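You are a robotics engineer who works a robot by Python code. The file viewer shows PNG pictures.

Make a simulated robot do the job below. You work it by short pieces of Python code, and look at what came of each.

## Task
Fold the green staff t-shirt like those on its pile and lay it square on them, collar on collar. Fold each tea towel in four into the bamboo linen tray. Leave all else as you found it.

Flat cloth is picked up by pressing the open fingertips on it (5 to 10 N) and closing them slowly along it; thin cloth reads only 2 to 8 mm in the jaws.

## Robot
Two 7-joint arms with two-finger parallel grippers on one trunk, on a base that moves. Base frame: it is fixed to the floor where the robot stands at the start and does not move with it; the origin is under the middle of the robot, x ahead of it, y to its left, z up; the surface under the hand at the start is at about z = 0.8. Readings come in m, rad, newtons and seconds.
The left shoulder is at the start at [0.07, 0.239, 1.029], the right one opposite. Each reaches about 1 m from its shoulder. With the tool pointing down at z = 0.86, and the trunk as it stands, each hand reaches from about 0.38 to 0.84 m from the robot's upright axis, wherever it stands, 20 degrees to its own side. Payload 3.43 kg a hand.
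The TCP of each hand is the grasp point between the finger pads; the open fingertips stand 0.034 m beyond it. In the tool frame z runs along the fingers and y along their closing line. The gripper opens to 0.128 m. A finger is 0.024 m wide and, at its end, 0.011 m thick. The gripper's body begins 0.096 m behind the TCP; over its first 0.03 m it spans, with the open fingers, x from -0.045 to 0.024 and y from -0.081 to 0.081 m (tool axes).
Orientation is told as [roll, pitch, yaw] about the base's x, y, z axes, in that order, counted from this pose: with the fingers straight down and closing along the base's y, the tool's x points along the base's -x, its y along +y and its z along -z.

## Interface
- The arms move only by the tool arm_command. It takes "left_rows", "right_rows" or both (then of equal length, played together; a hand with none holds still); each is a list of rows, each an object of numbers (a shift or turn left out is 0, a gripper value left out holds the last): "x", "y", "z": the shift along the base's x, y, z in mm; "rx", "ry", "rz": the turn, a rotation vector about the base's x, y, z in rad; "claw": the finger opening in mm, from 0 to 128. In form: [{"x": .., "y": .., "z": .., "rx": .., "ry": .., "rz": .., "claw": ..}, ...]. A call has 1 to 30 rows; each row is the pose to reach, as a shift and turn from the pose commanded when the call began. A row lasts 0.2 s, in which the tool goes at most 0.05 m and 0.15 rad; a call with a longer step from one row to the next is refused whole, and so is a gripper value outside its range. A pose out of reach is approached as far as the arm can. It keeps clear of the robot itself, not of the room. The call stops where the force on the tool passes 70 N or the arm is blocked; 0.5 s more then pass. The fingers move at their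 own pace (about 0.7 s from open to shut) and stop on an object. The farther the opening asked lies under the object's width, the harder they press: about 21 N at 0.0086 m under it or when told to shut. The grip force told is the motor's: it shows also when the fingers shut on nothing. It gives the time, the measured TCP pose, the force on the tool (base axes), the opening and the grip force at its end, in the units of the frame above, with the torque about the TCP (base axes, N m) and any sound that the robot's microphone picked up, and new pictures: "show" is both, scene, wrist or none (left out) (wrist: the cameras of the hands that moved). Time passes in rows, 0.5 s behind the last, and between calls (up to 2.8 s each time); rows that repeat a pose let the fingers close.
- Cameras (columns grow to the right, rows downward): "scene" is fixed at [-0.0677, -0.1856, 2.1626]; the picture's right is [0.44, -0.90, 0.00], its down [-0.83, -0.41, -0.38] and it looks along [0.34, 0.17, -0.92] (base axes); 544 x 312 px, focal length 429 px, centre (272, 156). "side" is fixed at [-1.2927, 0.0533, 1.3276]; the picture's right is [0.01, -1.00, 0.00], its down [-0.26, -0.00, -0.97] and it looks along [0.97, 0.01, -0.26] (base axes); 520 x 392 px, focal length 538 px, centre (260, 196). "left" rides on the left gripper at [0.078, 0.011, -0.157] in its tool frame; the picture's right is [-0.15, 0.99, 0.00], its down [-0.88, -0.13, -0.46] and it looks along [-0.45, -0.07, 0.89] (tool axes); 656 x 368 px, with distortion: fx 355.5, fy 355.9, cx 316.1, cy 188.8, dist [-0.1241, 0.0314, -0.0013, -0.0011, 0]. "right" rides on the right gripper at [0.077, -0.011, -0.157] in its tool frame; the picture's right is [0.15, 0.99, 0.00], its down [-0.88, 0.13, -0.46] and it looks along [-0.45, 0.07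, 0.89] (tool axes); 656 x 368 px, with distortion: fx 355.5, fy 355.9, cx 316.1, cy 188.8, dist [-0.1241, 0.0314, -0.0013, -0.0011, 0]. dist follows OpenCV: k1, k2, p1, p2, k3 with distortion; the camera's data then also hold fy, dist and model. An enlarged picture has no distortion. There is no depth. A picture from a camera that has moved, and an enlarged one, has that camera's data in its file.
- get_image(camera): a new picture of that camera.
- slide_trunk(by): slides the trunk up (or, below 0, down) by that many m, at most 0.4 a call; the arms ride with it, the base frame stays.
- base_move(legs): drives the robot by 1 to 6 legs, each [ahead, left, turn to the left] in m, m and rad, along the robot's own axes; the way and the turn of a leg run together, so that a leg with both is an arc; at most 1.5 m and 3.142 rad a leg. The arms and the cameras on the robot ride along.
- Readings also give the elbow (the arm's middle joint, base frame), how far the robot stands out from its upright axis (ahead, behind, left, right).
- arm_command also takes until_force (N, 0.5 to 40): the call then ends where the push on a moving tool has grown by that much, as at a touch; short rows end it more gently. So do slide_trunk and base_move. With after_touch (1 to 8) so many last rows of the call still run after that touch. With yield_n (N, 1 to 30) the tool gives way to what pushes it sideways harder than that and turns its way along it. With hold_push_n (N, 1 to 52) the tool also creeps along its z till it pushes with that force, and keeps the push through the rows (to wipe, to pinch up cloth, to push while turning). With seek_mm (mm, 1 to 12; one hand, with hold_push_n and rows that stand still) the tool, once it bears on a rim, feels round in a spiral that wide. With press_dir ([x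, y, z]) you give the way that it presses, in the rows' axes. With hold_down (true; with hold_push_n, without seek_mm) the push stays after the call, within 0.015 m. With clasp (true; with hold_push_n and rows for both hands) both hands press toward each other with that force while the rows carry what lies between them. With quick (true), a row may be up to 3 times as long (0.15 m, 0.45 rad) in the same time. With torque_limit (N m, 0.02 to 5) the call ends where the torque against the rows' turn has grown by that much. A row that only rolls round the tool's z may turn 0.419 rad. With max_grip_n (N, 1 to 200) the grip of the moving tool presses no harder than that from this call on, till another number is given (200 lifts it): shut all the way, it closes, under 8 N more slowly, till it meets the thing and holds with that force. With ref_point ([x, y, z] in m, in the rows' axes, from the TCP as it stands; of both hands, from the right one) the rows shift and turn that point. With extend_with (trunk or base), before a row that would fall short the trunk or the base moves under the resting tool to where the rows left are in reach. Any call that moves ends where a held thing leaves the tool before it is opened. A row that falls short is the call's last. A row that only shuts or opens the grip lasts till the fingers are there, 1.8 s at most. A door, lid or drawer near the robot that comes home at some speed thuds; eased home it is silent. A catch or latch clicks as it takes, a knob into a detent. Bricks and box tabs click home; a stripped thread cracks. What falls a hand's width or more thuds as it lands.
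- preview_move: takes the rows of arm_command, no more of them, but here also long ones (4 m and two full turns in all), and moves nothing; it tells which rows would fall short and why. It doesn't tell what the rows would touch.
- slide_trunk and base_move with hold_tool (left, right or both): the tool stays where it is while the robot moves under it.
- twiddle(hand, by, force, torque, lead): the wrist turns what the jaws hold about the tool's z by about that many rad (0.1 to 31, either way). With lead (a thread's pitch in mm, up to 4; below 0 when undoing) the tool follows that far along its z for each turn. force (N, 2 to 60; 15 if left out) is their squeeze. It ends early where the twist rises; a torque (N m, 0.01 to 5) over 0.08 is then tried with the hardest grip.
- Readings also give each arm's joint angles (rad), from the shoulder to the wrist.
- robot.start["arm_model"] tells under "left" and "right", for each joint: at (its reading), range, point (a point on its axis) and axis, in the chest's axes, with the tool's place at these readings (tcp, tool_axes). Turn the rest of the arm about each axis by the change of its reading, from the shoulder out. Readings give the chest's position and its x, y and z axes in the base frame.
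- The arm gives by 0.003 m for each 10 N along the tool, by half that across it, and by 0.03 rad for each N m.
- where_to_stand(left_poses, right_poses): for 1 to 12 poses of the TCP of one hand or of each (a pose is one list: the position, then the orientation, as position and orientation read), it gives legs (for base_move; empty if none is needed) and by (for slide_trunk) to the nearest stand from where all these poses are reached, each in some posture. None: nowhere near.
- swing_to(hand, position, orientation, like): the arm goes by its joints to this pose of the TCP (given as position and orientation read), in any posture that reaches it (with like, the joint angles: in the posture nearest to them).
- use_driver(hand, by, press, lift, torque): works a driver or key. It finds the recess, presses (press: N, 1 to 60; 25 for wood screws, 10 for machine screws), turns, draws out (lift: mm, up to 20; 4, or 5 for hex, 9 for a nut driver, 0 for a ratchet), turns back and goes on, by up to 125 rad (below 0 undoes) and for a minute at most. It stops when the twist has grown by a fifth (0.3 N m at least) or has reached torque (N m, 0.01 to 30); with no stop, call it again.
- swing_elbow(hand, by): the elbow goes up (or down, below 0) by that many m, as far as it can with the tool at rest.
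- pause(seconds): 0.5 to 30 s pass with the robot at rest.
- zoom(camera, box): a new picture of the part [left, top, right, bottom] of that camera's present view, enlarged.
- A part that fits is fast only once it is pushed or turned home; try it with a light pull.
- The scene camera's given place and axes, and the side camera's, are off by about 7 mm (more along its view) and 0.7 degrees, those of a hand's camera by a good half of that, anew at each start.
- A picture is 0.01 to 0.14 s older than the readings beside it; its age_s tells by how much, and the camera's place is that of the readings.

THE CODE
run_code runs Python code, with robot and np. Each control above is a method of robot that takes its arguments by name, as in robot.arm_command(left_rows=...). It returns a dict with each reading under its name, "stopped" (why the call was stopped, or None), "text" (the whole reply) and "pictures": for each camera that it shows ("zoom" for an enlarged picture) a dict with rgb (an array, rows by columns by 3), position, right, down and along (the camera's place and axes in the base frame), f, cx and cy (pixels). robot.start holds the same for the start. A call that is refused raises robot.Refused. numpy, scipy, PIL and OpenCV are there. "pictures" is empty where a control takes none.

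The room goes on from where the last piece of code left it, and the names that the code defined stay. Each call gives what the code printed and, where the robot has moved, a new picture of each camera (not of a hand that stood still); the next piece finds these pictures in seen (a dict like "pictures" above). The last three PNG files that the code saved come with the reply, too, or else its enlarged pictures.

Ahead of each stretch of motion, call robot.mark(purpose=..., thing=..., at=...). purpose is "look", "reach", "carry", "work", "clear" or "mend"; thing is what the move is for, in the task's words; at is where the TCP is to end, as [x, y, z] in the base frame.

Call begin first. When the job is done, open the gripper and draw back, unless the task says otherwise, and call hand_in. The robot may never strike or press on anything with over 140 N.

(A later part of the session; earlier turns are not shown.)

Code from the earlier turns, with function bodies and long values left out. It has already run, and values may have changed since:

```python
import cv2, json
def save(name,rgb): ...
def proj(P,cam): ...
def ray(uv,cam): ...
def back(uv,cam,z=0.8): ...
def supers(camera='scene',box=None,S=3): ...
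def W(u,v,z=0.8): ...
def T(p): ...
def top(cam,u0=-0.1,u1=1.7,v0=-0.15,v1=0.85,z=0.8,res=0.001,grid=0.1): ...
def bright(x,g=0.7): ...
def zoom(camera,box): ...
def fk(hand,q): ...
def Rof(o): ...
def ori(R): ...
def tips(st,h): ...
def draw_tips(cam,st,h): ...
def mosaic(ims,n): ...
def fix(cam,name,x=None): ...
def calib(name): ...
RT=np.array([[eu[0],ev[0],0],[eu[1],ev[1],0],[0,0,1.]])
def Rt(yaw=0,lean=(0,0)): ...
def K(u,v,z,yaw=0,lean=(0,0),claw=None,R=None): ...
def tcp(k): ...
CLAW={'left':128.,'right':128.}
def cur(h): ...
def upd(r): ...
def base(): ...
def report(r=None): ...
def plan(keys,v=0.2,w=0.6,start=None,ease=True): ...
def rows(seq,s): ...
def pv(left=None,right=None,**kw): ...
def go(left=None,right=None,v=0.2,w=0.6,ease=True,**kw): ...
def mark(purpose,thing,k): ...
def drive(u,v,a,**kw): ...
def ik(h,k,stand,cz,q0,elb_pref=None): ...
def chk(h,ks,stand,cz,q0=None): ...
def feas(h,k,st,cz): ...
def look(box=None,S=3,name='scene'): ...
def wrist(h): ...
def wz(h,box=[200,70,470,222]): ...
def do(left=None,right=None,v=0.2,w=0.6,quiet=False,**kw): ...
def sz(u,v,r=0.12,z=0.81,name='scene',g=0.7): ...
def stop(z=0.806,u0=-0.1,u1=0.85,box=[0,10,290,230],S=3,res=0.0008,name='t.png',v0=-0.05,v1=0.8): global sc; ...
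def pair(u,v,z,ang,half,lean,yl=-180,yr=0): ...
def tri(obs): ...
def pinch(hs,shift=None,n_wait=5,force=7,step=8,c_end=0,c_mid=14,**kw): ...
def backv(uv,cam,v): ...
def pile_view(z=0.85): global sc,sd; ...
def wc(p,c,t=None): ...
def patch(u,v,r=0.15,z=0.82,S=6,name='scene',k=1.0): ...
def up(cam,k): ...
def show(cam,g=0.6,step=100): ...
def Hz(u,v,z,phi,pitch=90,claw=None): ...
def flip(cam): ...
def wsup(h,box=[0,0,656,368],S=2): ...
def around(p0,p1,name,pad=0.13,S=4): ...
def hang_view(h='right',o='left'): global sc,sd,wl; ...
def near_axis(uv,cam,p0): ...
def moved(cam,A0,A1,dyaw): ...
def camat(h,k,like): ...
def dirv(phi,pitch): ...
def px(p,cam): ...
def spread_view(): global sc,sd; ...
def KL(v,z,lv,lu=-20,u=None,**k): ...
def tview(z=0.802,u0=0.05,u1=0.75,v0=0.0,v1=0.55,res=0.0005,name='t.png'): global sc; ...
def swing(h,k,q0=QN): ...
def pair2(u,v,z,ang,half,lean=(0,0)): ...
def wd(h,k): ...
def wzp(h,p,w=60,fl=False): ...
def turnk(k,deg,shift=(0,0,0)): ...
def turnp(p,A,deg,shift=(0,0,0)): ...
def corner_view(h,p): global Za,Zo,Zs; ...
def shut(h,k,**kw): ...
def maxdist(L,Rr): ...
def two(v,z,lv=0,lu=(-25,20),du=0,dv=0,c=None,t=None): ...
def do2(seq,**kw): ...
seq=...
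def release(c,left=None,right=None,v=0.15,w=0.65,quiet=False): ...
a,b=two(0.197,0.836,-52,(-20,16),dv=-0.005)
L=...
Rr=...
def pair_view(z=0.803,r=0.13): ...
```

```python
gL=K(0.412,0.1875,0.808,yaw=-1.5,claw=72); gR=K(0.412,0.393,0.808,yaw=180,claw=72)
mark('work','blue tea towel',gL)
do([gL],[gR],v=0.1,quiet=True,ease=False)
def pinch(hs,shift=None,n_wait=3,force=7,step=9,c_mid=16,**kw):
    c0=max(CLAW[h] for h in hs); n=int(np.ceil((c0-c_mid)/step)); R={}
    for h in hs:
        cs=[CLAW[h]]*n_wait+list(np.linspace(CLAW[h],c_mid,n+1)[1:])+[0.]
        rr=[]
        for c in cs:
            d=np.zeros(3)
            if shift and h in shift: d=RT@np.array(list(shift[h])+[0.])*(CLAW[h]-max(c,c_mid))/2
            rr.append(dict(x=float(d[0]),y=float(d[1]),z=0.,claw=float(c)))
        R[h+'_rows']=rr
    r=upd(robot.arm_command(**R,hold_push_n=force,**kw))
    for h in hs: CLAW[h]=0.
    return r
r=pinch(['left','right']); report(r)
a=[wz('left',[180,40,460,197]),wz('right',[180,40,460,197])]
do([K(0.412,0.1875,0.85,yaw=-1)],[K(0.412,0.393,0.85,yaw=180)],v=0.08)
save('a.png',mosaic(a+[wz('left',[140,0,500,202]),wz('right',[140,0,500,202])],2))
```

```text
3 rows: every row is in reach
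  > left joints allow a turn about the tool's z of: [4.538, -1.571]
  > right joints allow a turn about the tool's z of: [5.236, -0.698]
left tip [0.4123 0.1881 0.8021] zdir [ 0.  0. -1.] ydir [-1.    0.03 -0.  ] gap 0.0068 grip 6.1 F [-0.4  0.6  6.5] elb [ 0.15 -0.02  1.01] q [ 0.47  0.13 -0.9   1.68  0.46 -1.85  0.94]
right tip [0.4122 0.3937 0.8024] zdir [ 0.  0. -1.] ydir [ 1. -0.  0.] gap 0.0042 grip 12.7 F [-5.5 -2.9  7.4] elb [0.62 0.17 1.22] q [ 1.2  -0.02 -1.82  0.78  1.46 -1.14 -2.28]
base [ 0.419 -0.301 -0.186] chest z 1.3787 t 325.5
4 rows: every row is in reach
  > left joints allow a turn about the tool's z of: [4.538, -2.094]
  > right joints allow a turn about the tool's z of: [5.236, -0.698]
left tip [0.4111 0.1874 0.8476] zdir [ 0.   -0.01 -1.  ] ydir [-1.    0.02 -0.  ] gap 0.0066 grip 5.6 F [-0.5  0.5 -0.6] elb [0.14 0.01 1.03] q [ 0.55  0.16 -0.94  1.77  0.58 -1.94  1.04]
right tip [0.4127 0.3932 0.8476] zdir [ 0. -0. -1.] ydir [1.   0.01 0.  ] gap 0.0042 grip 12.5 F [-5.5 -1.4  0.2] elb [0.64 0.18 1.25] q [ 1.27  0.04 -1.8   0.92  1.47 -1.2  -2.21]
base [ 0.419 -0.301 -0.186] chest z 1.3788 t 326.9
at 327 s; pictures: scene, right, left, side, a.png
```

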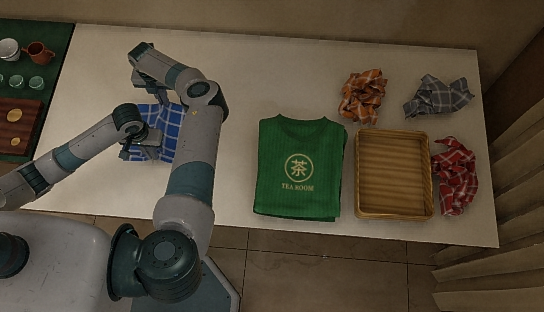

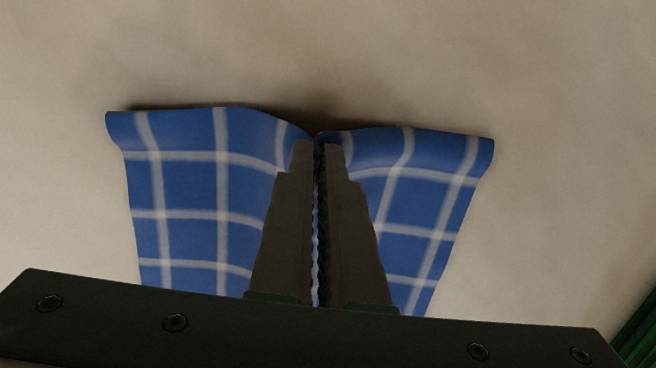

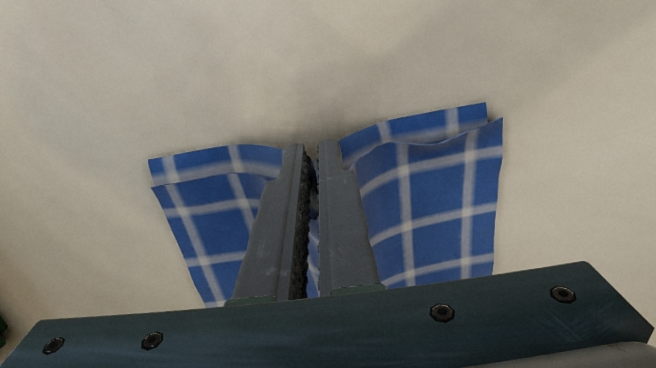

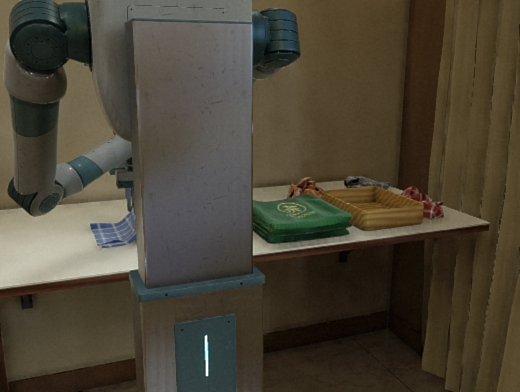

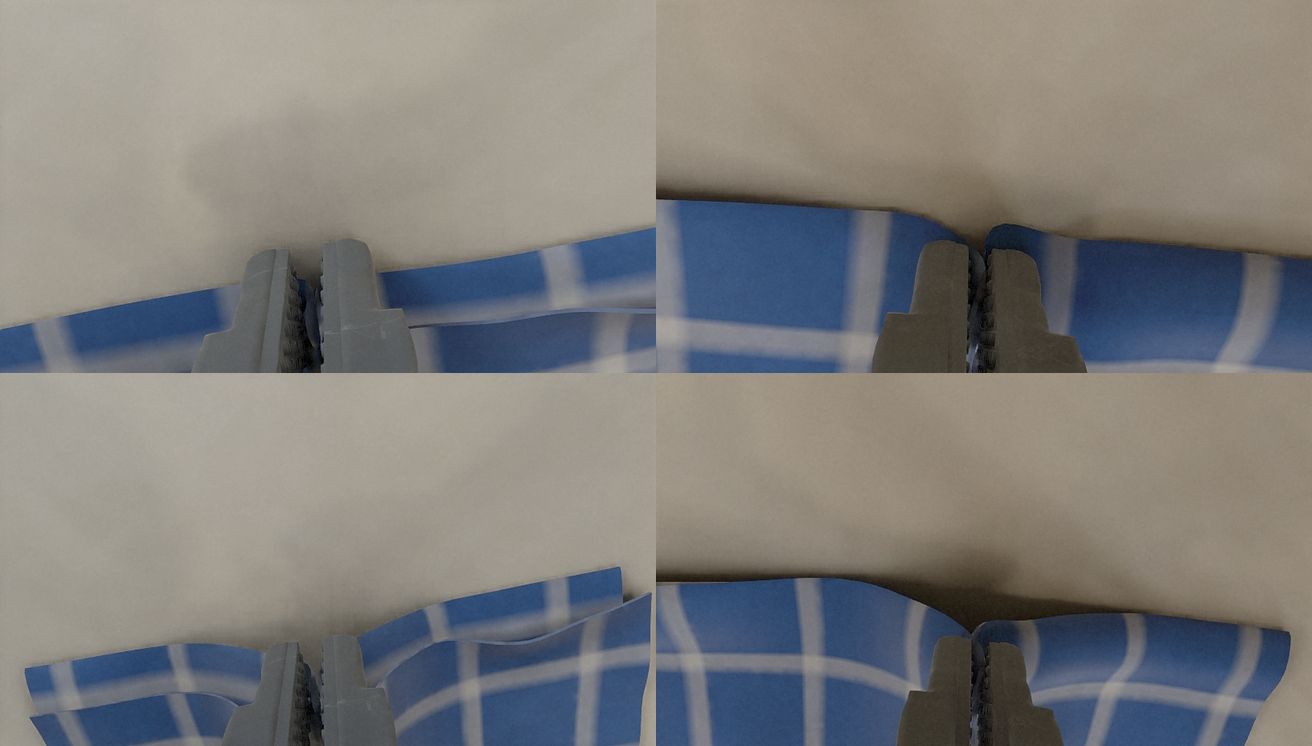

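```python
Hh=0.1028
seq=[pair2(0.412,0.29,0.95,0,Hh),pair2(0.425,0.29,1.05,0,Hh)]
mark('carry','blue tea towel',K(1.17,0.087,0.82))
do2(seq,v=0.16)
save('a.png',mosaic([wz('left',[140,0,500,202]),wz('right',[140,0,500,202]),show(zoom('side',[80,130,180,230])),show(sz(0.43,0.29,0.2,z=0.97))],2))
trs=[pair2(1.29,0.19,1.0,0,Hh,(-15,0)),pair2(1.29,0.19,0.94,0,Hh,(-15,0)),pair2(1.17,0.19,0.82,0,Hh,(-30,0)),pair2(1.125,0.19,0.815,0,Hh,(-5,0))]
for st in[(1.0,-0.32,-15),(1.04,-0.34,-12)]:
    chk('left',[s[0] for s in trs],st,1.378); chk('right',[s[1] for s in trs],st,1.378)
```

```text
8 rows: every row is in reach
  > left joints allow a turn about the tool's z of: [4.538, -1.396]
  > right joints allow a turn about the tool's z of: [5.061, -0.873]
left tip [0.4254 0.1874 1.0496] zdir [ 0.  0. -1.] ydir [-1.    0.01  0.  ] gap 0.0066 grip 5.0 F [-0.2  0.3 -0.1] elb [0.1  0.17 1.23] q [ 1.19  0.26 -1.28  1.98  1.29 -1.87  1.61]
right tip [0.4249 0.3919 1.0501] zdir [ 0.  0. -1.] ydir [ 1. -0.  0.] gap 0.0042 grip 12.6 F [-5.4 -1.8  0.3] elb [0.7  0.2  1.37] q [ 1.56  0.17 -1.7   1.24  1.6  -1.44 -2.07]
base [ 0.419 -0.301 -0.186] chest z 1.3776 t 329.0
left [1.29 0.09 1.  ] err 0.000 0.000 q [ 1.03  0.03 -1.31  1.81  1.   -1.65  1.87] elbow [0.9  0.16 1.17]
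left [1.29 0.09 0.94] err 0.000 0.000 q [ 0.96  0.04 -1.37  1.75  0.92 -1.55  1.83] elbow [0.89 0.15 1.14]
left [1.17 0.09 0.82] err 0.000 0.000 q [ 0.67  0.46 -1.41  1.93  0.69 -1.06  1.66] elbow [0.7  0.09 1.07]
left [1.12 0.09 0.82] err 0.000 0.000 q [ 0.81  0.32 -1.5   1.86  0.82 -1.52  1.76] elbow [0.77 0.13 1.1 ]
right [1.29 0.29 1.  ] err 0.000 0.000 q [ 1.55  0.29 -1.88  1.43  1.43 -1.47 -2.23] elbow [1.45 0.06 1.36]
right [1.29 0.29 0.94] err 0.000 0.000 q [ 1.47  0.26 -1.91  1.37  1.37 -1.4  -2.23] elbow [1.44 0.07 1.32]
right [1.17 0.29 0.82] err 0.000 0.000 q [ 1.22 -0.21 -2.06  0.85  1.25 -1.47 -2.16] elbow [1.24 0.08 1.22]
right [1.13 0.29 0.82] err 0.000 0.000 q [ 1.22 -0.01 -1.87  1.06  1.34 -1.22 -2.22] elbow [1.32 0.08 1.22]
left [1.29 0.09 1.  ] err 0.000 0.000 q [ 1.03  0.07 -1.3   1.84  1.03 -1.64  1.81] elbow [0.9  0.14 1.17]
left [1.29 0.09 0.94] err 0.000 0.000 q [ 0.96  0.09 -1.36  1.78  0.94 -1.55  1.76] elbow [0.89 0.12 1.14]
left [1.17 0.09 0.82] err 0.000 0.000 q [ 0.68  0.5  -1.39  1.92  0.77 -1.04  1.55] elbow [0.7  0.06 1.08]
left [1.12 0.09 0.82] err 0.000 0.000 q [ 0.82  0.37 -1.49  1.87  0.84 -1.49  1.67] elbow [0.76 0.1  1.1 ]
right [1.29 0.29 1.  ] err 0.000 0.000 q [ 1.55  0.26 -1.87  1.39  1.45 -1.48 -2.19] elbow [1.46 0.07 1.36]
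right [1.29 0.29 0.94] err 0.000 0.000 q [ 1.46  0.23 -1.9   1.32  1.39 -1.41 -2.2 ] elbow [1.45 0.07 1.32]
right [1.17 0.29 0.82] err 0.000 0.000 q [ 1.2  -0.27 -2.05  0.68  1.27 -1.47 -2.21] elbow [1.23 0.07 1.22]
right [1.13 0.29 0.82] err 0.000 0.000 q [ 1.22 -0.06 -1.86  0.96  1.36 -1.23 -2.23] elbow [1.32 0.07 1.22]
at 330 s; pictures: scene, right, left, side, a.png
```

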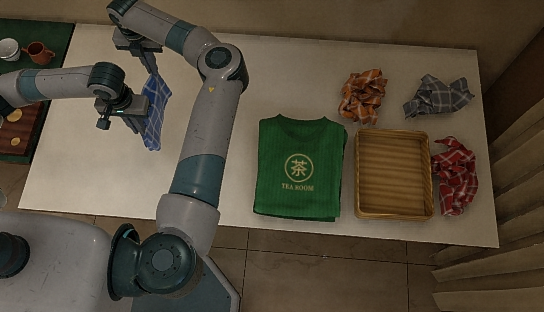

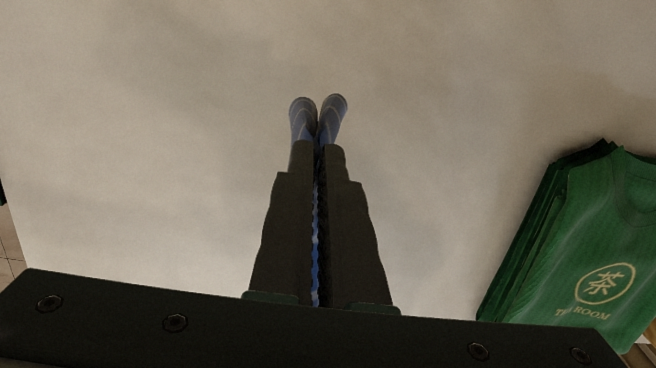

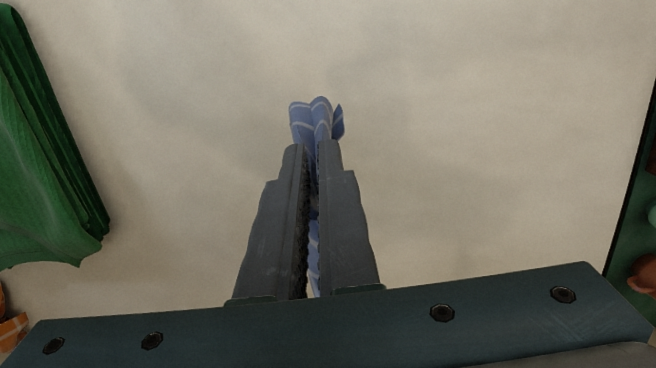

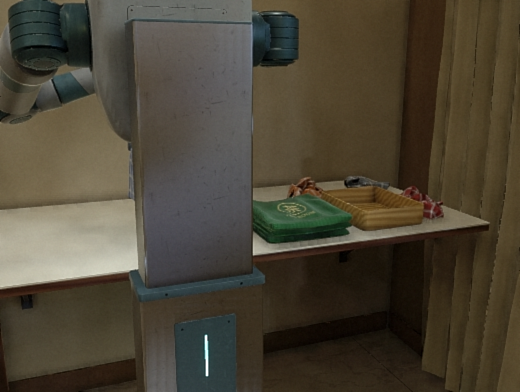

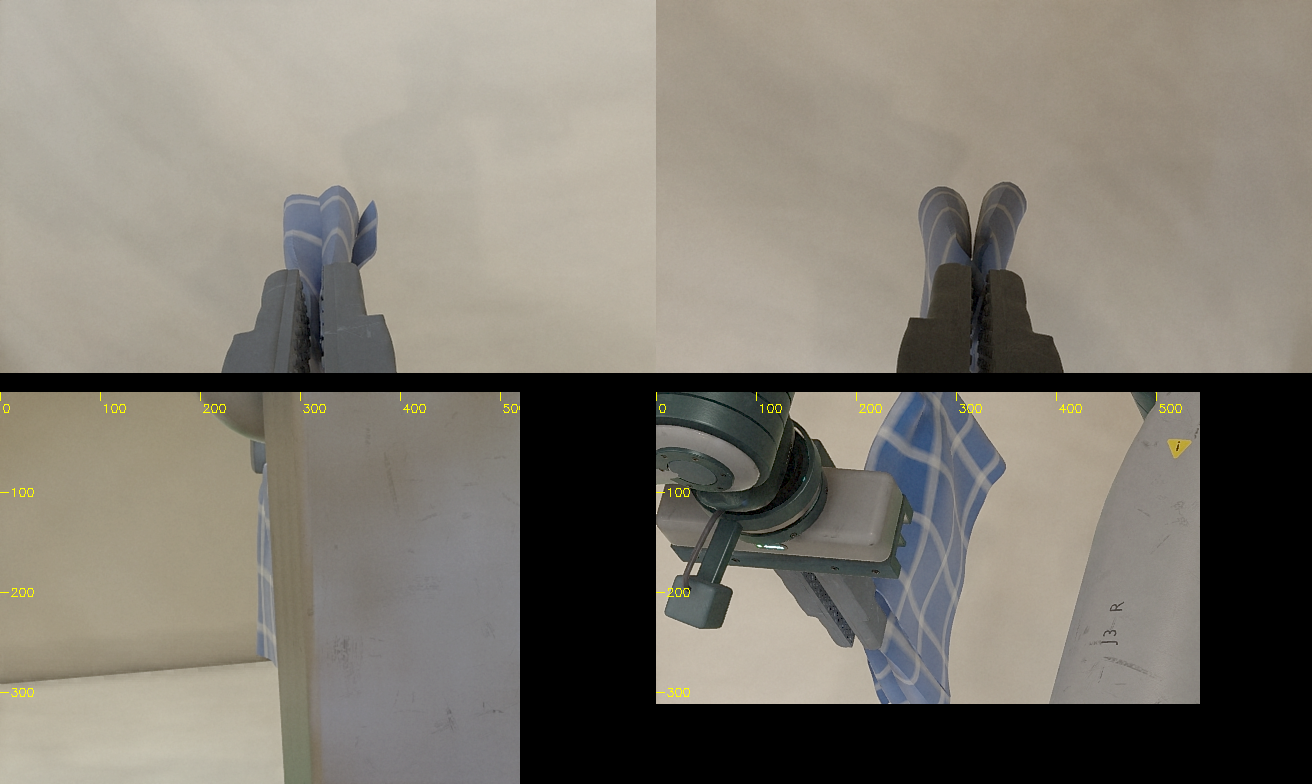

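```python
report()
```

```text
left tip [0.4254 0.1874 1.0496] zdir [ 0.  0. -1.] ydir [-1.    0.01  0.  ] gap 0.0066 grip 5.0 F [-0.2  0.3 -0.1] elb [0.1  0.17 1.23] q [ 1.19  0.26 -1.28  1.98  1.29 -1.87  1.61]
right tip [0.4249 0.3919 1.0501] zdir [ 0.  0. -1.] ydir [ 1. -0.  0.] gap 0.0042 grip 12.6 F [-5.4 -1.8  0.3] elb [0.7  0.2  1.37] q [ 1.56  0.17 -1.7   1.24  1.6  -1.44 -2.07]
base [ 0.419 -0.301 -0.186] chest z 1.3776 t 329.0
at 330 s; pictures: none, as the robot has not moved
```

```python
sc=look(S=3)
save('a.png',top(sc,-0.1,1.7,-0.15,0.85,res=0.001,z=0.81))
save('b.png',show(look(S=2,name='side')))
```

```text
at 331 s; pictures: a.png, b.png
```

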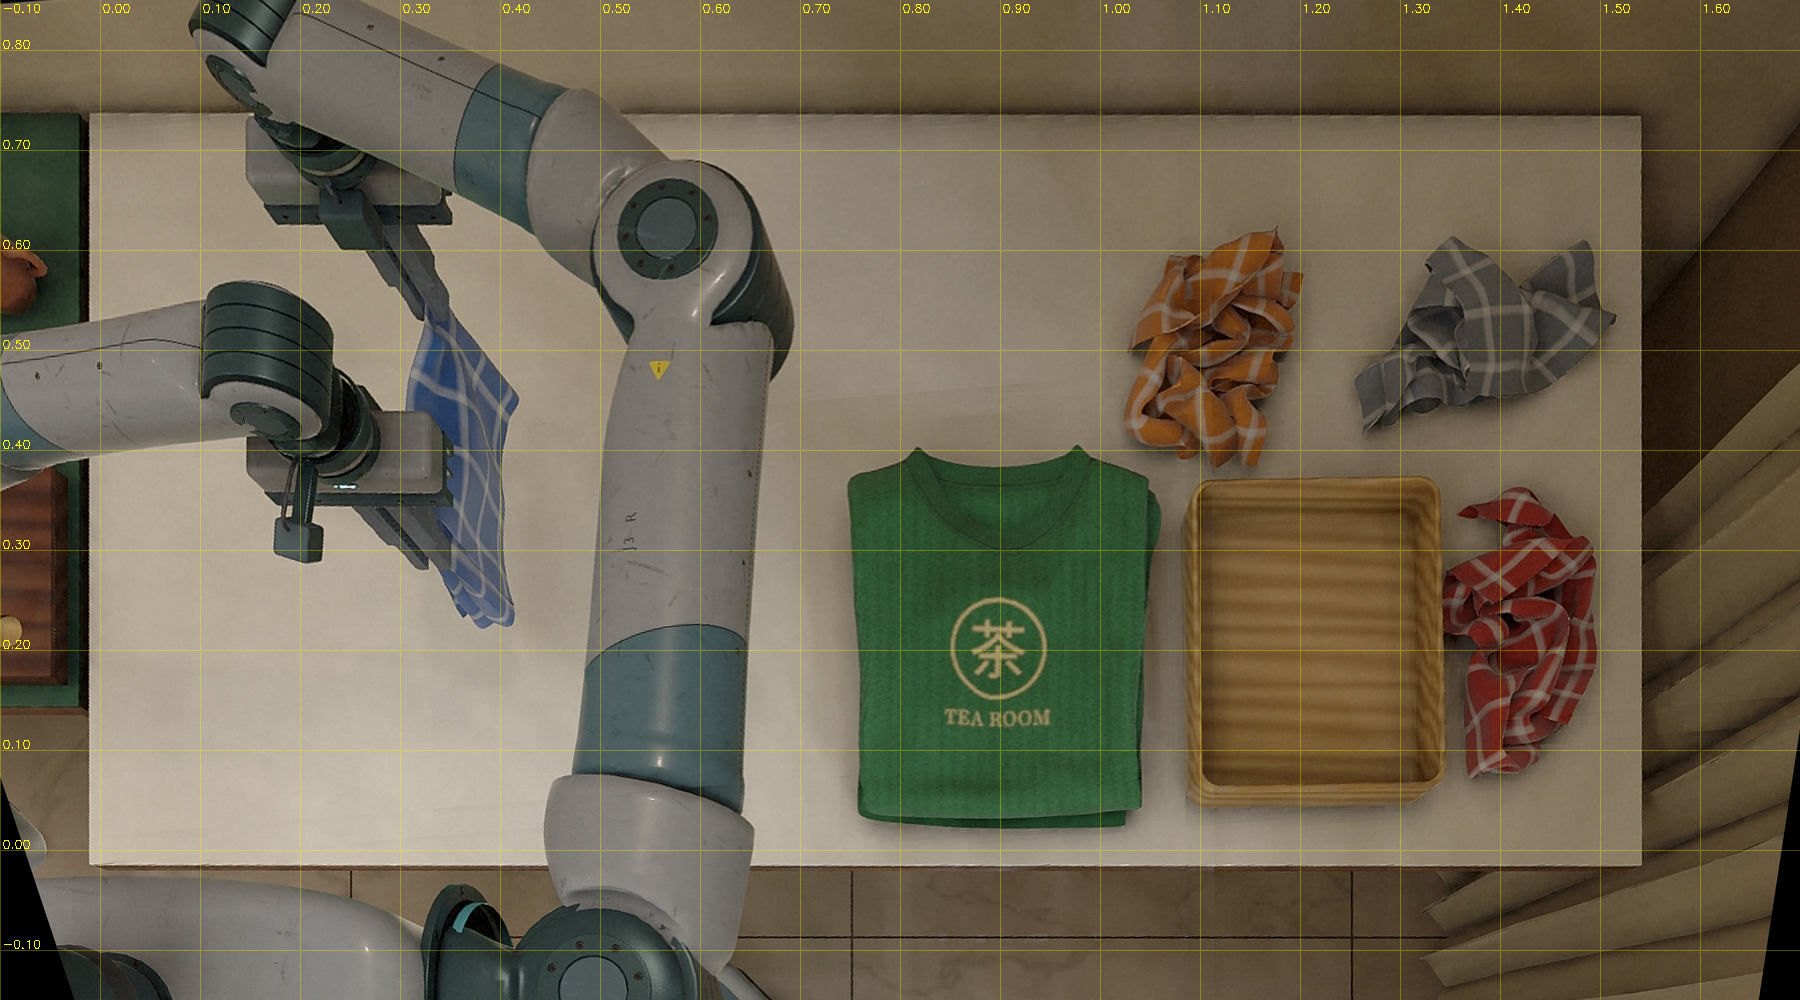

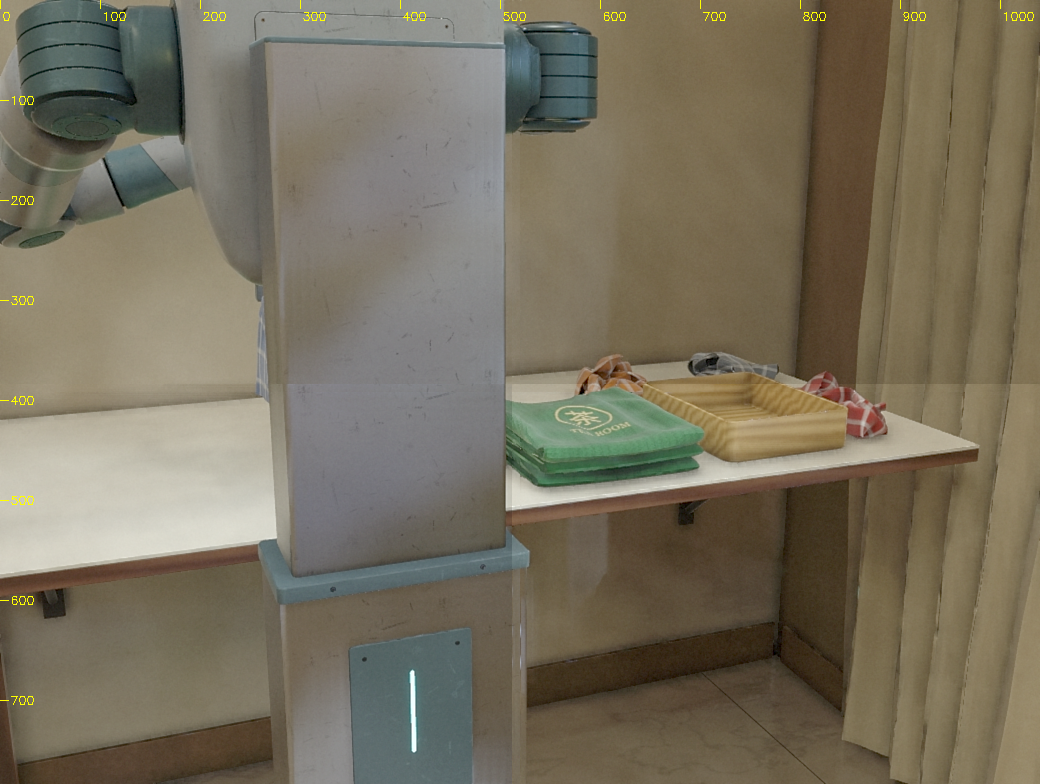

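```python
kk=pair2(1.29,0.19,1.0,0,Hh,lean=(-15,0))
mark('carry','blue tea towel',kk[1])
r=drive(1.0,-0.32,-15); report(r)
do2([pair2(1.27,0.195,1.04,0,Hh,lean=(-12,0)),pair2(1.285,0.193,1.0,0,Hh,lean=(-15,0))],v=0.15)
sc=patch(1.22,0.2,r=0.25,z=0.9,S=5); save('a.png',show(sc)); save('b.png',mosaic([bright(wrist('left')['rgb']),bright(wrist('right')['rgb'])],1))
```

```text
left tip [1.1317 0.1423 1.0494] zdir [ 0.  0. -1.] ydir [-0.96  0.28  0.  ] gap 0.0066 grip 4.7 F [-0.3  0.3 -0.3] elb [0.81 0.21 1.23] q [ 1.19  0.26 -1.28  1.98  1.29 -1.87  1.61]
right tip [1.188  0.3394 1.0498] zdir [ 0.  0. -1.] ydir [ 0.96 -0.28  0.  ] gap 0.0042 grip 13.1 F [-5.8 -0.5  0.6] elb [1.4  0.07 1.37] q [ 1.56  0.17 -1.7   1.24  1.6  -1.44 -2.07]
base [  0.993  -0.326 -16.401] chest z 1.3776 t 335.1
8 rows: every row is in reach
  > left joints allow a turn about the tool's z of: [5.061, -1.396]
  > right joints allow a turn about the tool's z of: [5.411, -0.698]
left tip [1.2848 0.0904 1.    ] zdir [ 0.26  0.   -0.97] ydir [-0.97 -0.   -0.26] gap 0.0065 grip 5.4 F [-0.4  0.1  0.1] elb [0.9  0.18 1.2 ] q [ 1.14  0.06 -1.41  1.83  1.07 -1.56  1.96]
right tip [1.2835 0.2952 0.9997] zdir [ 0.26 -0.   -0.97] ydir [0.97 0.   0.26] gap 0.0041 grip 13.3 F [-6.   0.1  1.5] elb [1.44 0.06 1.36] q [ 1.56  0.27 -1.86  1.42  1.44 -1.48 -2.24]
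base [  0.993  -0.326 -16.401] chest z 1.3748 t 338.4
at 339 s; pictures: scene, right, left, side, a.png, b.png
```

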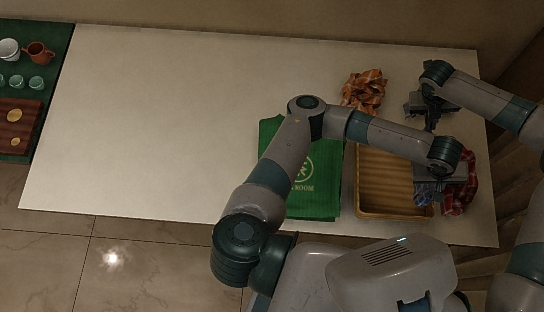

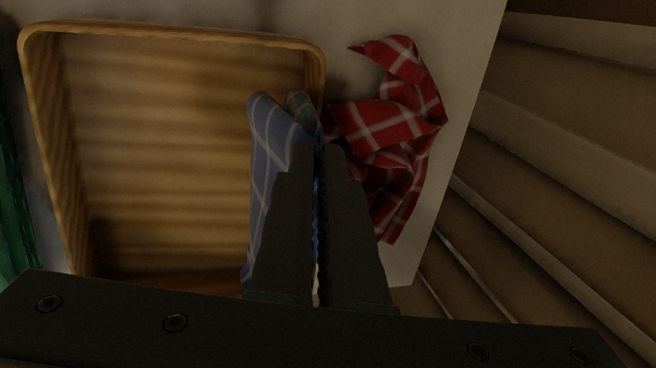

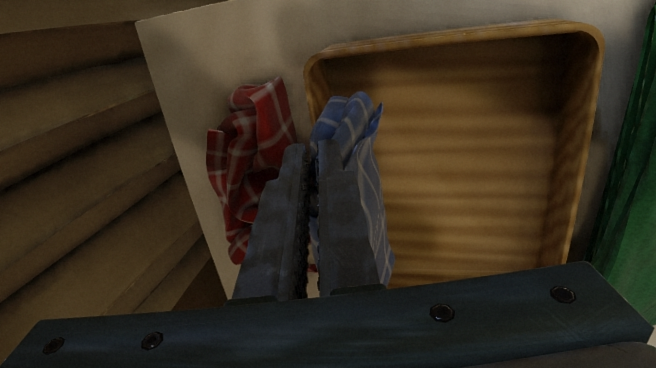

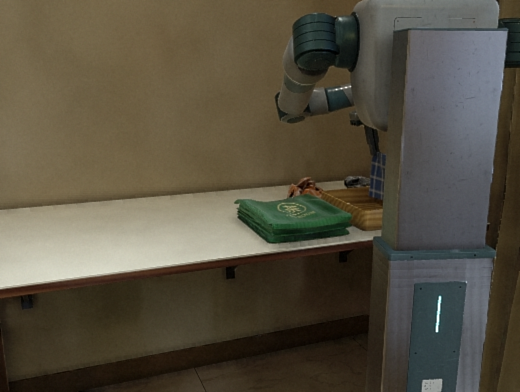

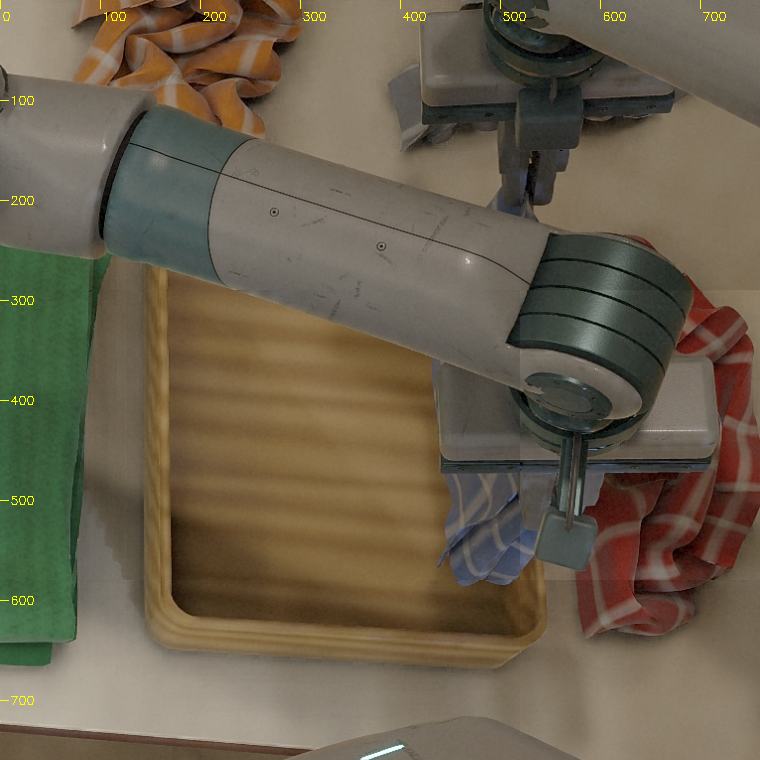

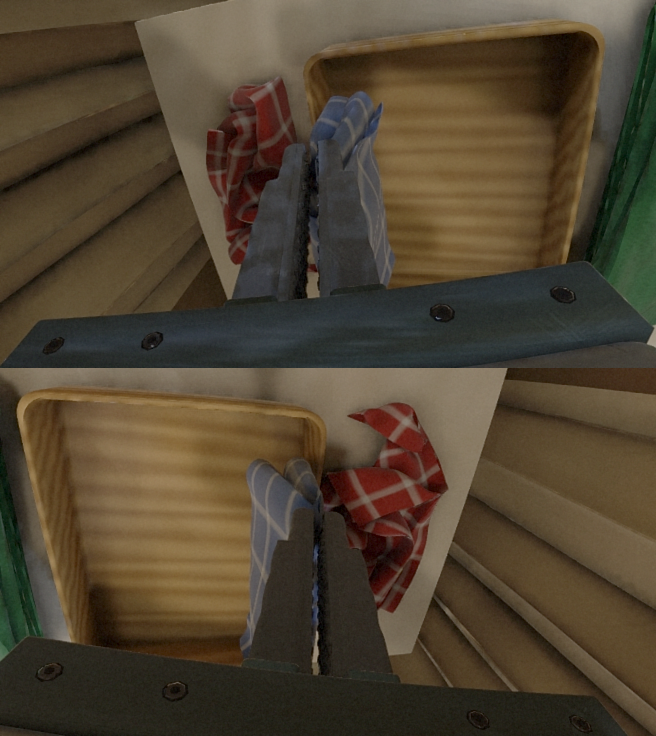

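```python
wl_=wrist('left'); wr_=wrist('right')
save('a.png',mosaic([top(wl_,1.05,1.40,0.0,0.40,z=0.866,res=0.0005,grid=0.02),top(wr_,1.05,1.40,0.0,0.40,z=0.866,res=0.0005,grid=0.02)],2))
sd=sz(1.25,0.19,r=0.2,z=0.9,name='side'); save('b.png',show(up(sd,2)))
```

```text
at 339 s; pictures: a.png, b.png
```

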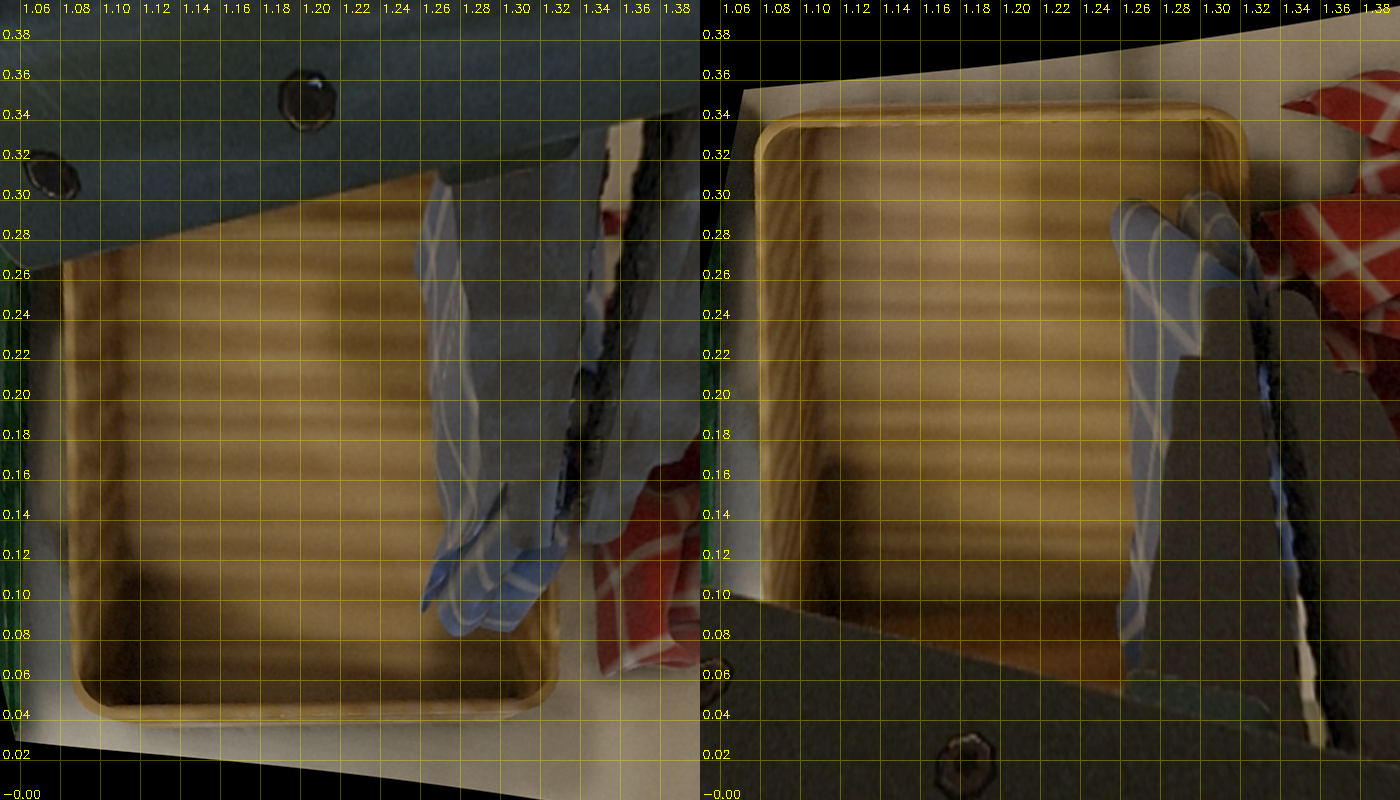

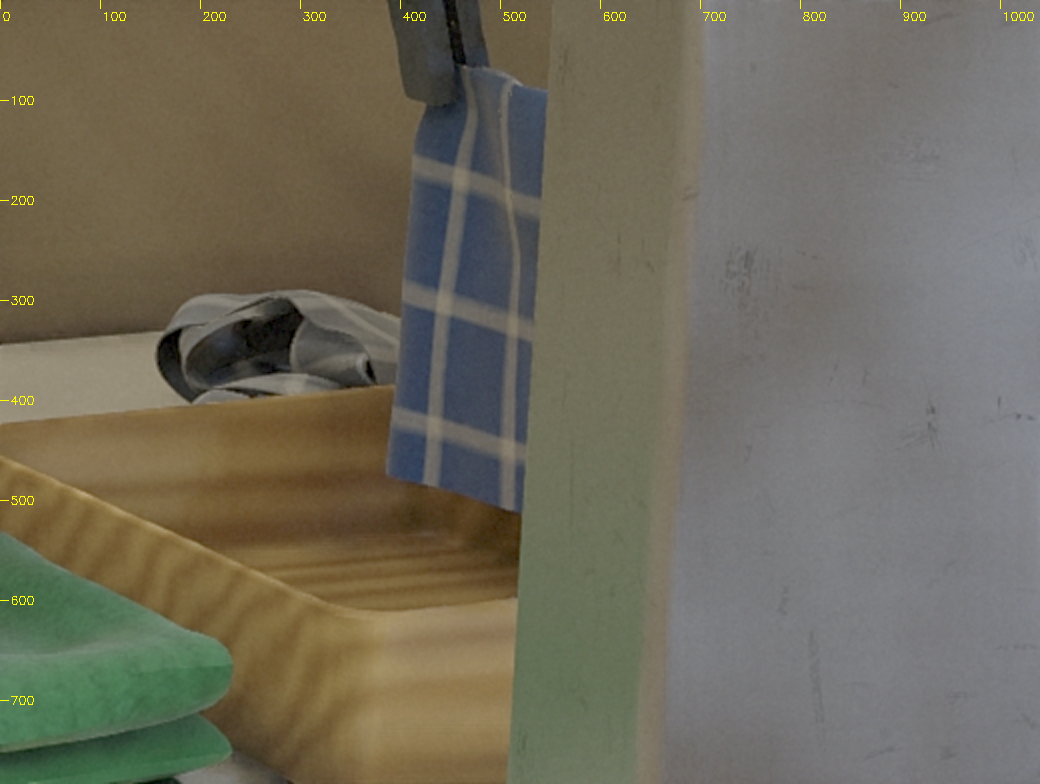

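```python
best=[]
for z in np.arange(0.795,0.835,0.002):
    a=top(wl_,1.12,1.23,0.10,0.27,z=z,res=0.001,grid=0).astype(float).mean(2); b=top(wr_,1.12,1.23,0.10,0.27,z=z,res=0.001,grid=0).astype(float).mean(2)
    f=lambda x:cv2.GaussianBlur(x,(0,0),1.5)-cv2.GaussianBlur(x,(0,0),10)
    a=f(a);b=f(b); best.append((round(z,3),round(float((a*b).sum()/np.sqrt((a*a).sum()*(b*b).sum())),2)))
print(best)
save('a.png',mosaic([top(wl_,1.05,1.40,0.0,0.40,z=0.808,res=0.0005,grid=0.02),top(wr_,1.05,1.40,0.0,0.40,z=0.808,res=0.0005,grid=0.02)],2))
```

```text
[(np.float64(0.795), -0.72), (np.float64(0.797), -0.6), (np.float64(0.799), -0.32), (np.float64(0.801), 0.07), (np.float64(0.803), 0.47), (np.float64(0.805), 0.8), (np.float64(0.807), 0.95), (np.float64(0.809), 0.89), (np.float64(0.811), 0.62), (np.float64(0.813), 0.22), (np.float64(0.815), -0.2), (np.float64(0.817), -0.52), (np.float64(0.819), -0.66), (np.float64(0.821), -0.61), (np.float64(0.823), -0.4), (np.float64(0.825), -0.1), (np.float64(0.827), 0.22), (np.float64(0.829), 0.47), (np.float64(0.831), 0.6), (np.float64(0.833), 0.56)]
at 339 s; pictures: a.png
```

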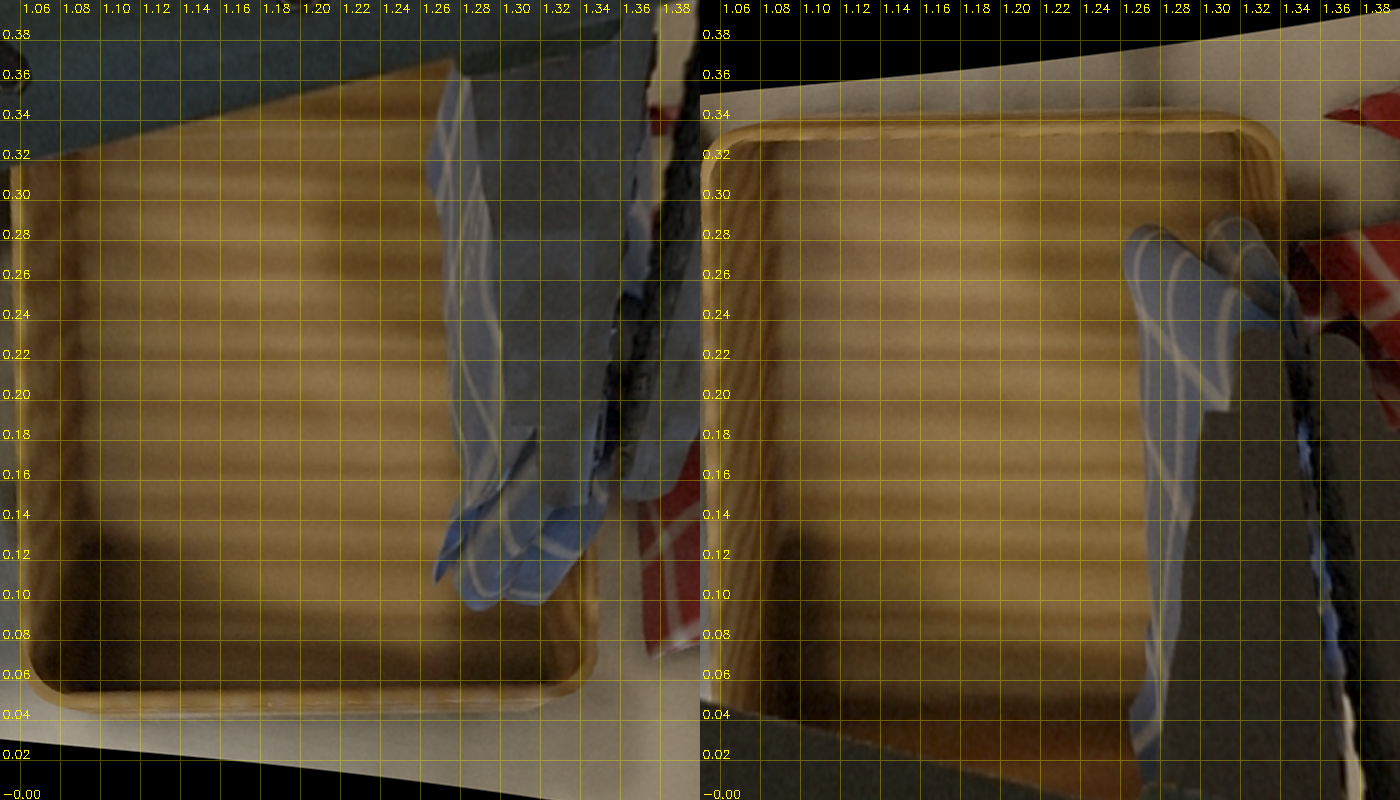

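```python
vc=0.193
seq=[pair2(u,vc,z,0,Hh,lean=(l,0)) for u,z,l in [(1.290,0.978,-17),(1.300,0.958,-20),(1.292,0.944,-22),(1.263,0.936,-25),(1.23,0.917,-27),(1.195,0.884,-28),(1.165,0.845,-27),(1.150,0.823,-24)]]
mark('carry','blue tea towel',seq[-1][1])
do2(seq,v=0.1)
wl_=wrist('left'); wr_=wrist('right')
save('a.png',mosaic([bright(up(wl_,1.5)['rgb']),bright(up(wr_,1.5)['rgb'])],1))
save('b.png',show(patch(1.2,0.2,r=0.2,z=0.82,S=5)))
```

```text
14 rows: every row is in reach
  > left joints allow a turn about the tool's z of: [5.934, -2.269]
  > right joints allow a turn about the tool's z of: [5.585, -0.698]
left tip [1.1501 0.0902 0.8231] zdir [ 0.41 -0.   -0.91] ydir [-0.91  0.   -0.41] gap 0.0064 grip 4.3 F [-0.6 -0.2  0.4] elb [0.71 0.13 1.1 ] q [ 0.81  0.46 -1.54  1.96  0.73 -1.13  1.8 ]
right tip [1.1509 0.2958 0.8232] zdir [ 0.41  0.   -0.91] ydir [0.91 0.   0.41] gap 0.0041 grip 12.2 F [-6.2  0.1  2.3] elb [1.25 0.08 1.23] q [ 1.24 -0.17 -1.99  0.93  1.24 -1.43 -2.16]
base [  0.993  -0.326 -16.401] chest z 1.3777 t 343.5
at 344 s; pictures: scene, right, left, side, a.png, b.png
```

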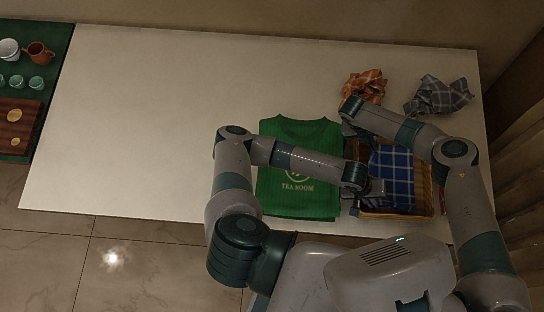

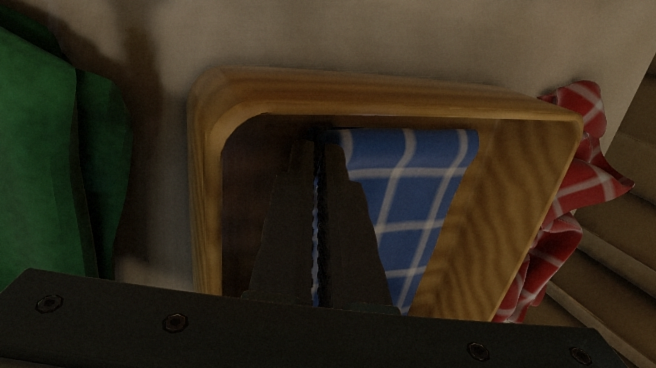

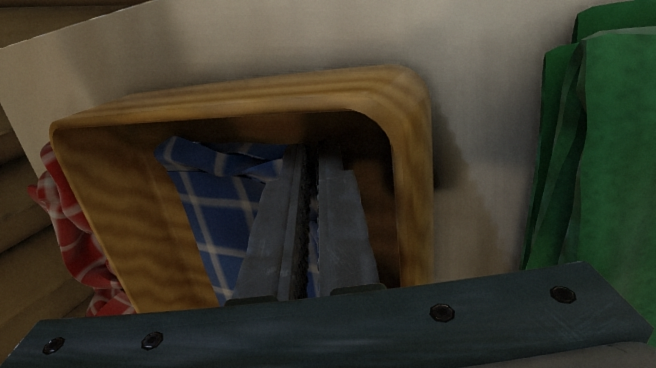

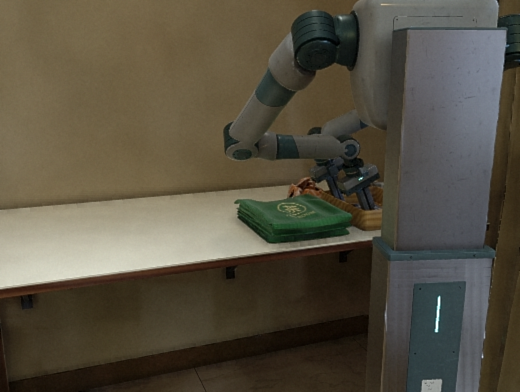

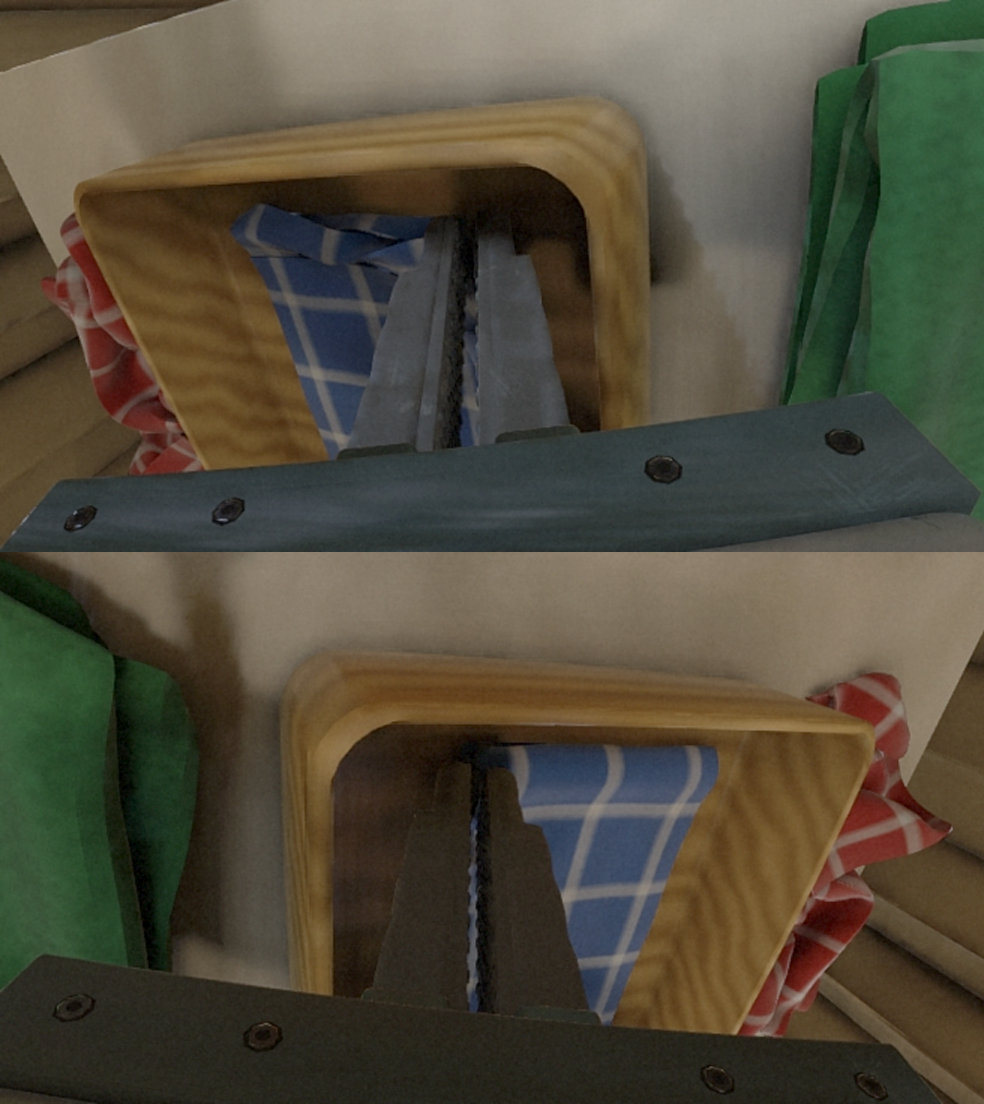

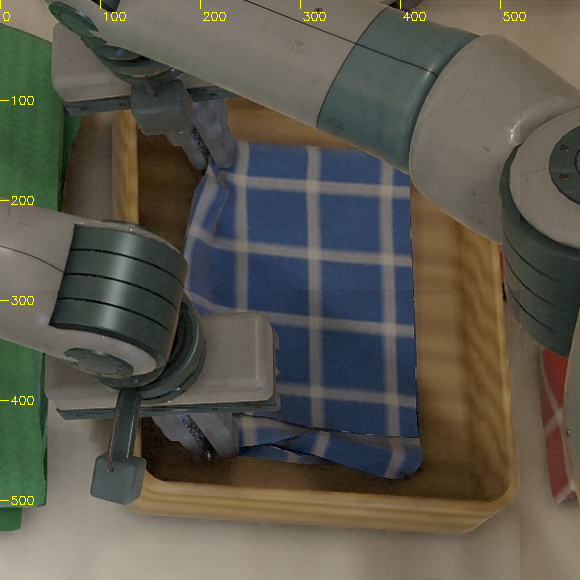

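```python
seq=[pair2(u,vc,z,0,Hh,lean=(l,0)) for u,z,l in [(1.140,0.826,-14),(1.126,0.828,-4),(1.124,0.85,0),(1.13,0.92,0)]]
seq.append((K(1.10,0.08,1.02,yaw=-10,lean=(0,-8),claw=40),K(1.22,0.30,1.02,yaw=160,lean=(0,-8),claw=50)))
mark('clear','blue tea towel',seq[-1][1])
release(20,[s[0] for s in seq],[s[1] for s in seq],v=0.13)
wl_=wrist('left'); wr_=wrist('right')
save('a.png',mosaic([bright(up(wl_,1.5)['rgb']),bright(up(wr_,1.5)['rgb'])],1))
save('b.png',show(patch(1.2,0.2,r=0.2,z=0.82,S=5)))
```

```text
13 rows: every row is in reach
  > left joints allow a turn about the tool's z of: [5.236, -1.047]
  > right joints allow a turn about the tool's z of: [5.236, -1.047]
left tip [1.1006 0.0797 1.0205] zdir [ 0.01  0.14 -0.99] ydir [-0.99  0.17  0.02] gap 0.0382 grip 0.1 F [-0.4 -0.1  0.3] elb [0.82 0.22 1.27] q [ 1.31  0.26 -1.6   2.24  1.2  -1.74  2.07]
right tip [1.22   0.3    1.0198] zdir [ 0.    0.14 -0.99] ydir [ 0.94 -0.34 -0.05] gap 0.0504 grip 0.2 F [-6.6 -0.5  0.6] elb [1.47 0.04 1.35] q [ 1.51  0.36 -1.72  1.58  1.39 -1.33 -1.81]
base [  0.993  -0.326 -16.401] chest z 1.3771 t 347.9
at 348 s; pictures: scene, right, left, side, a.png, b.png
```

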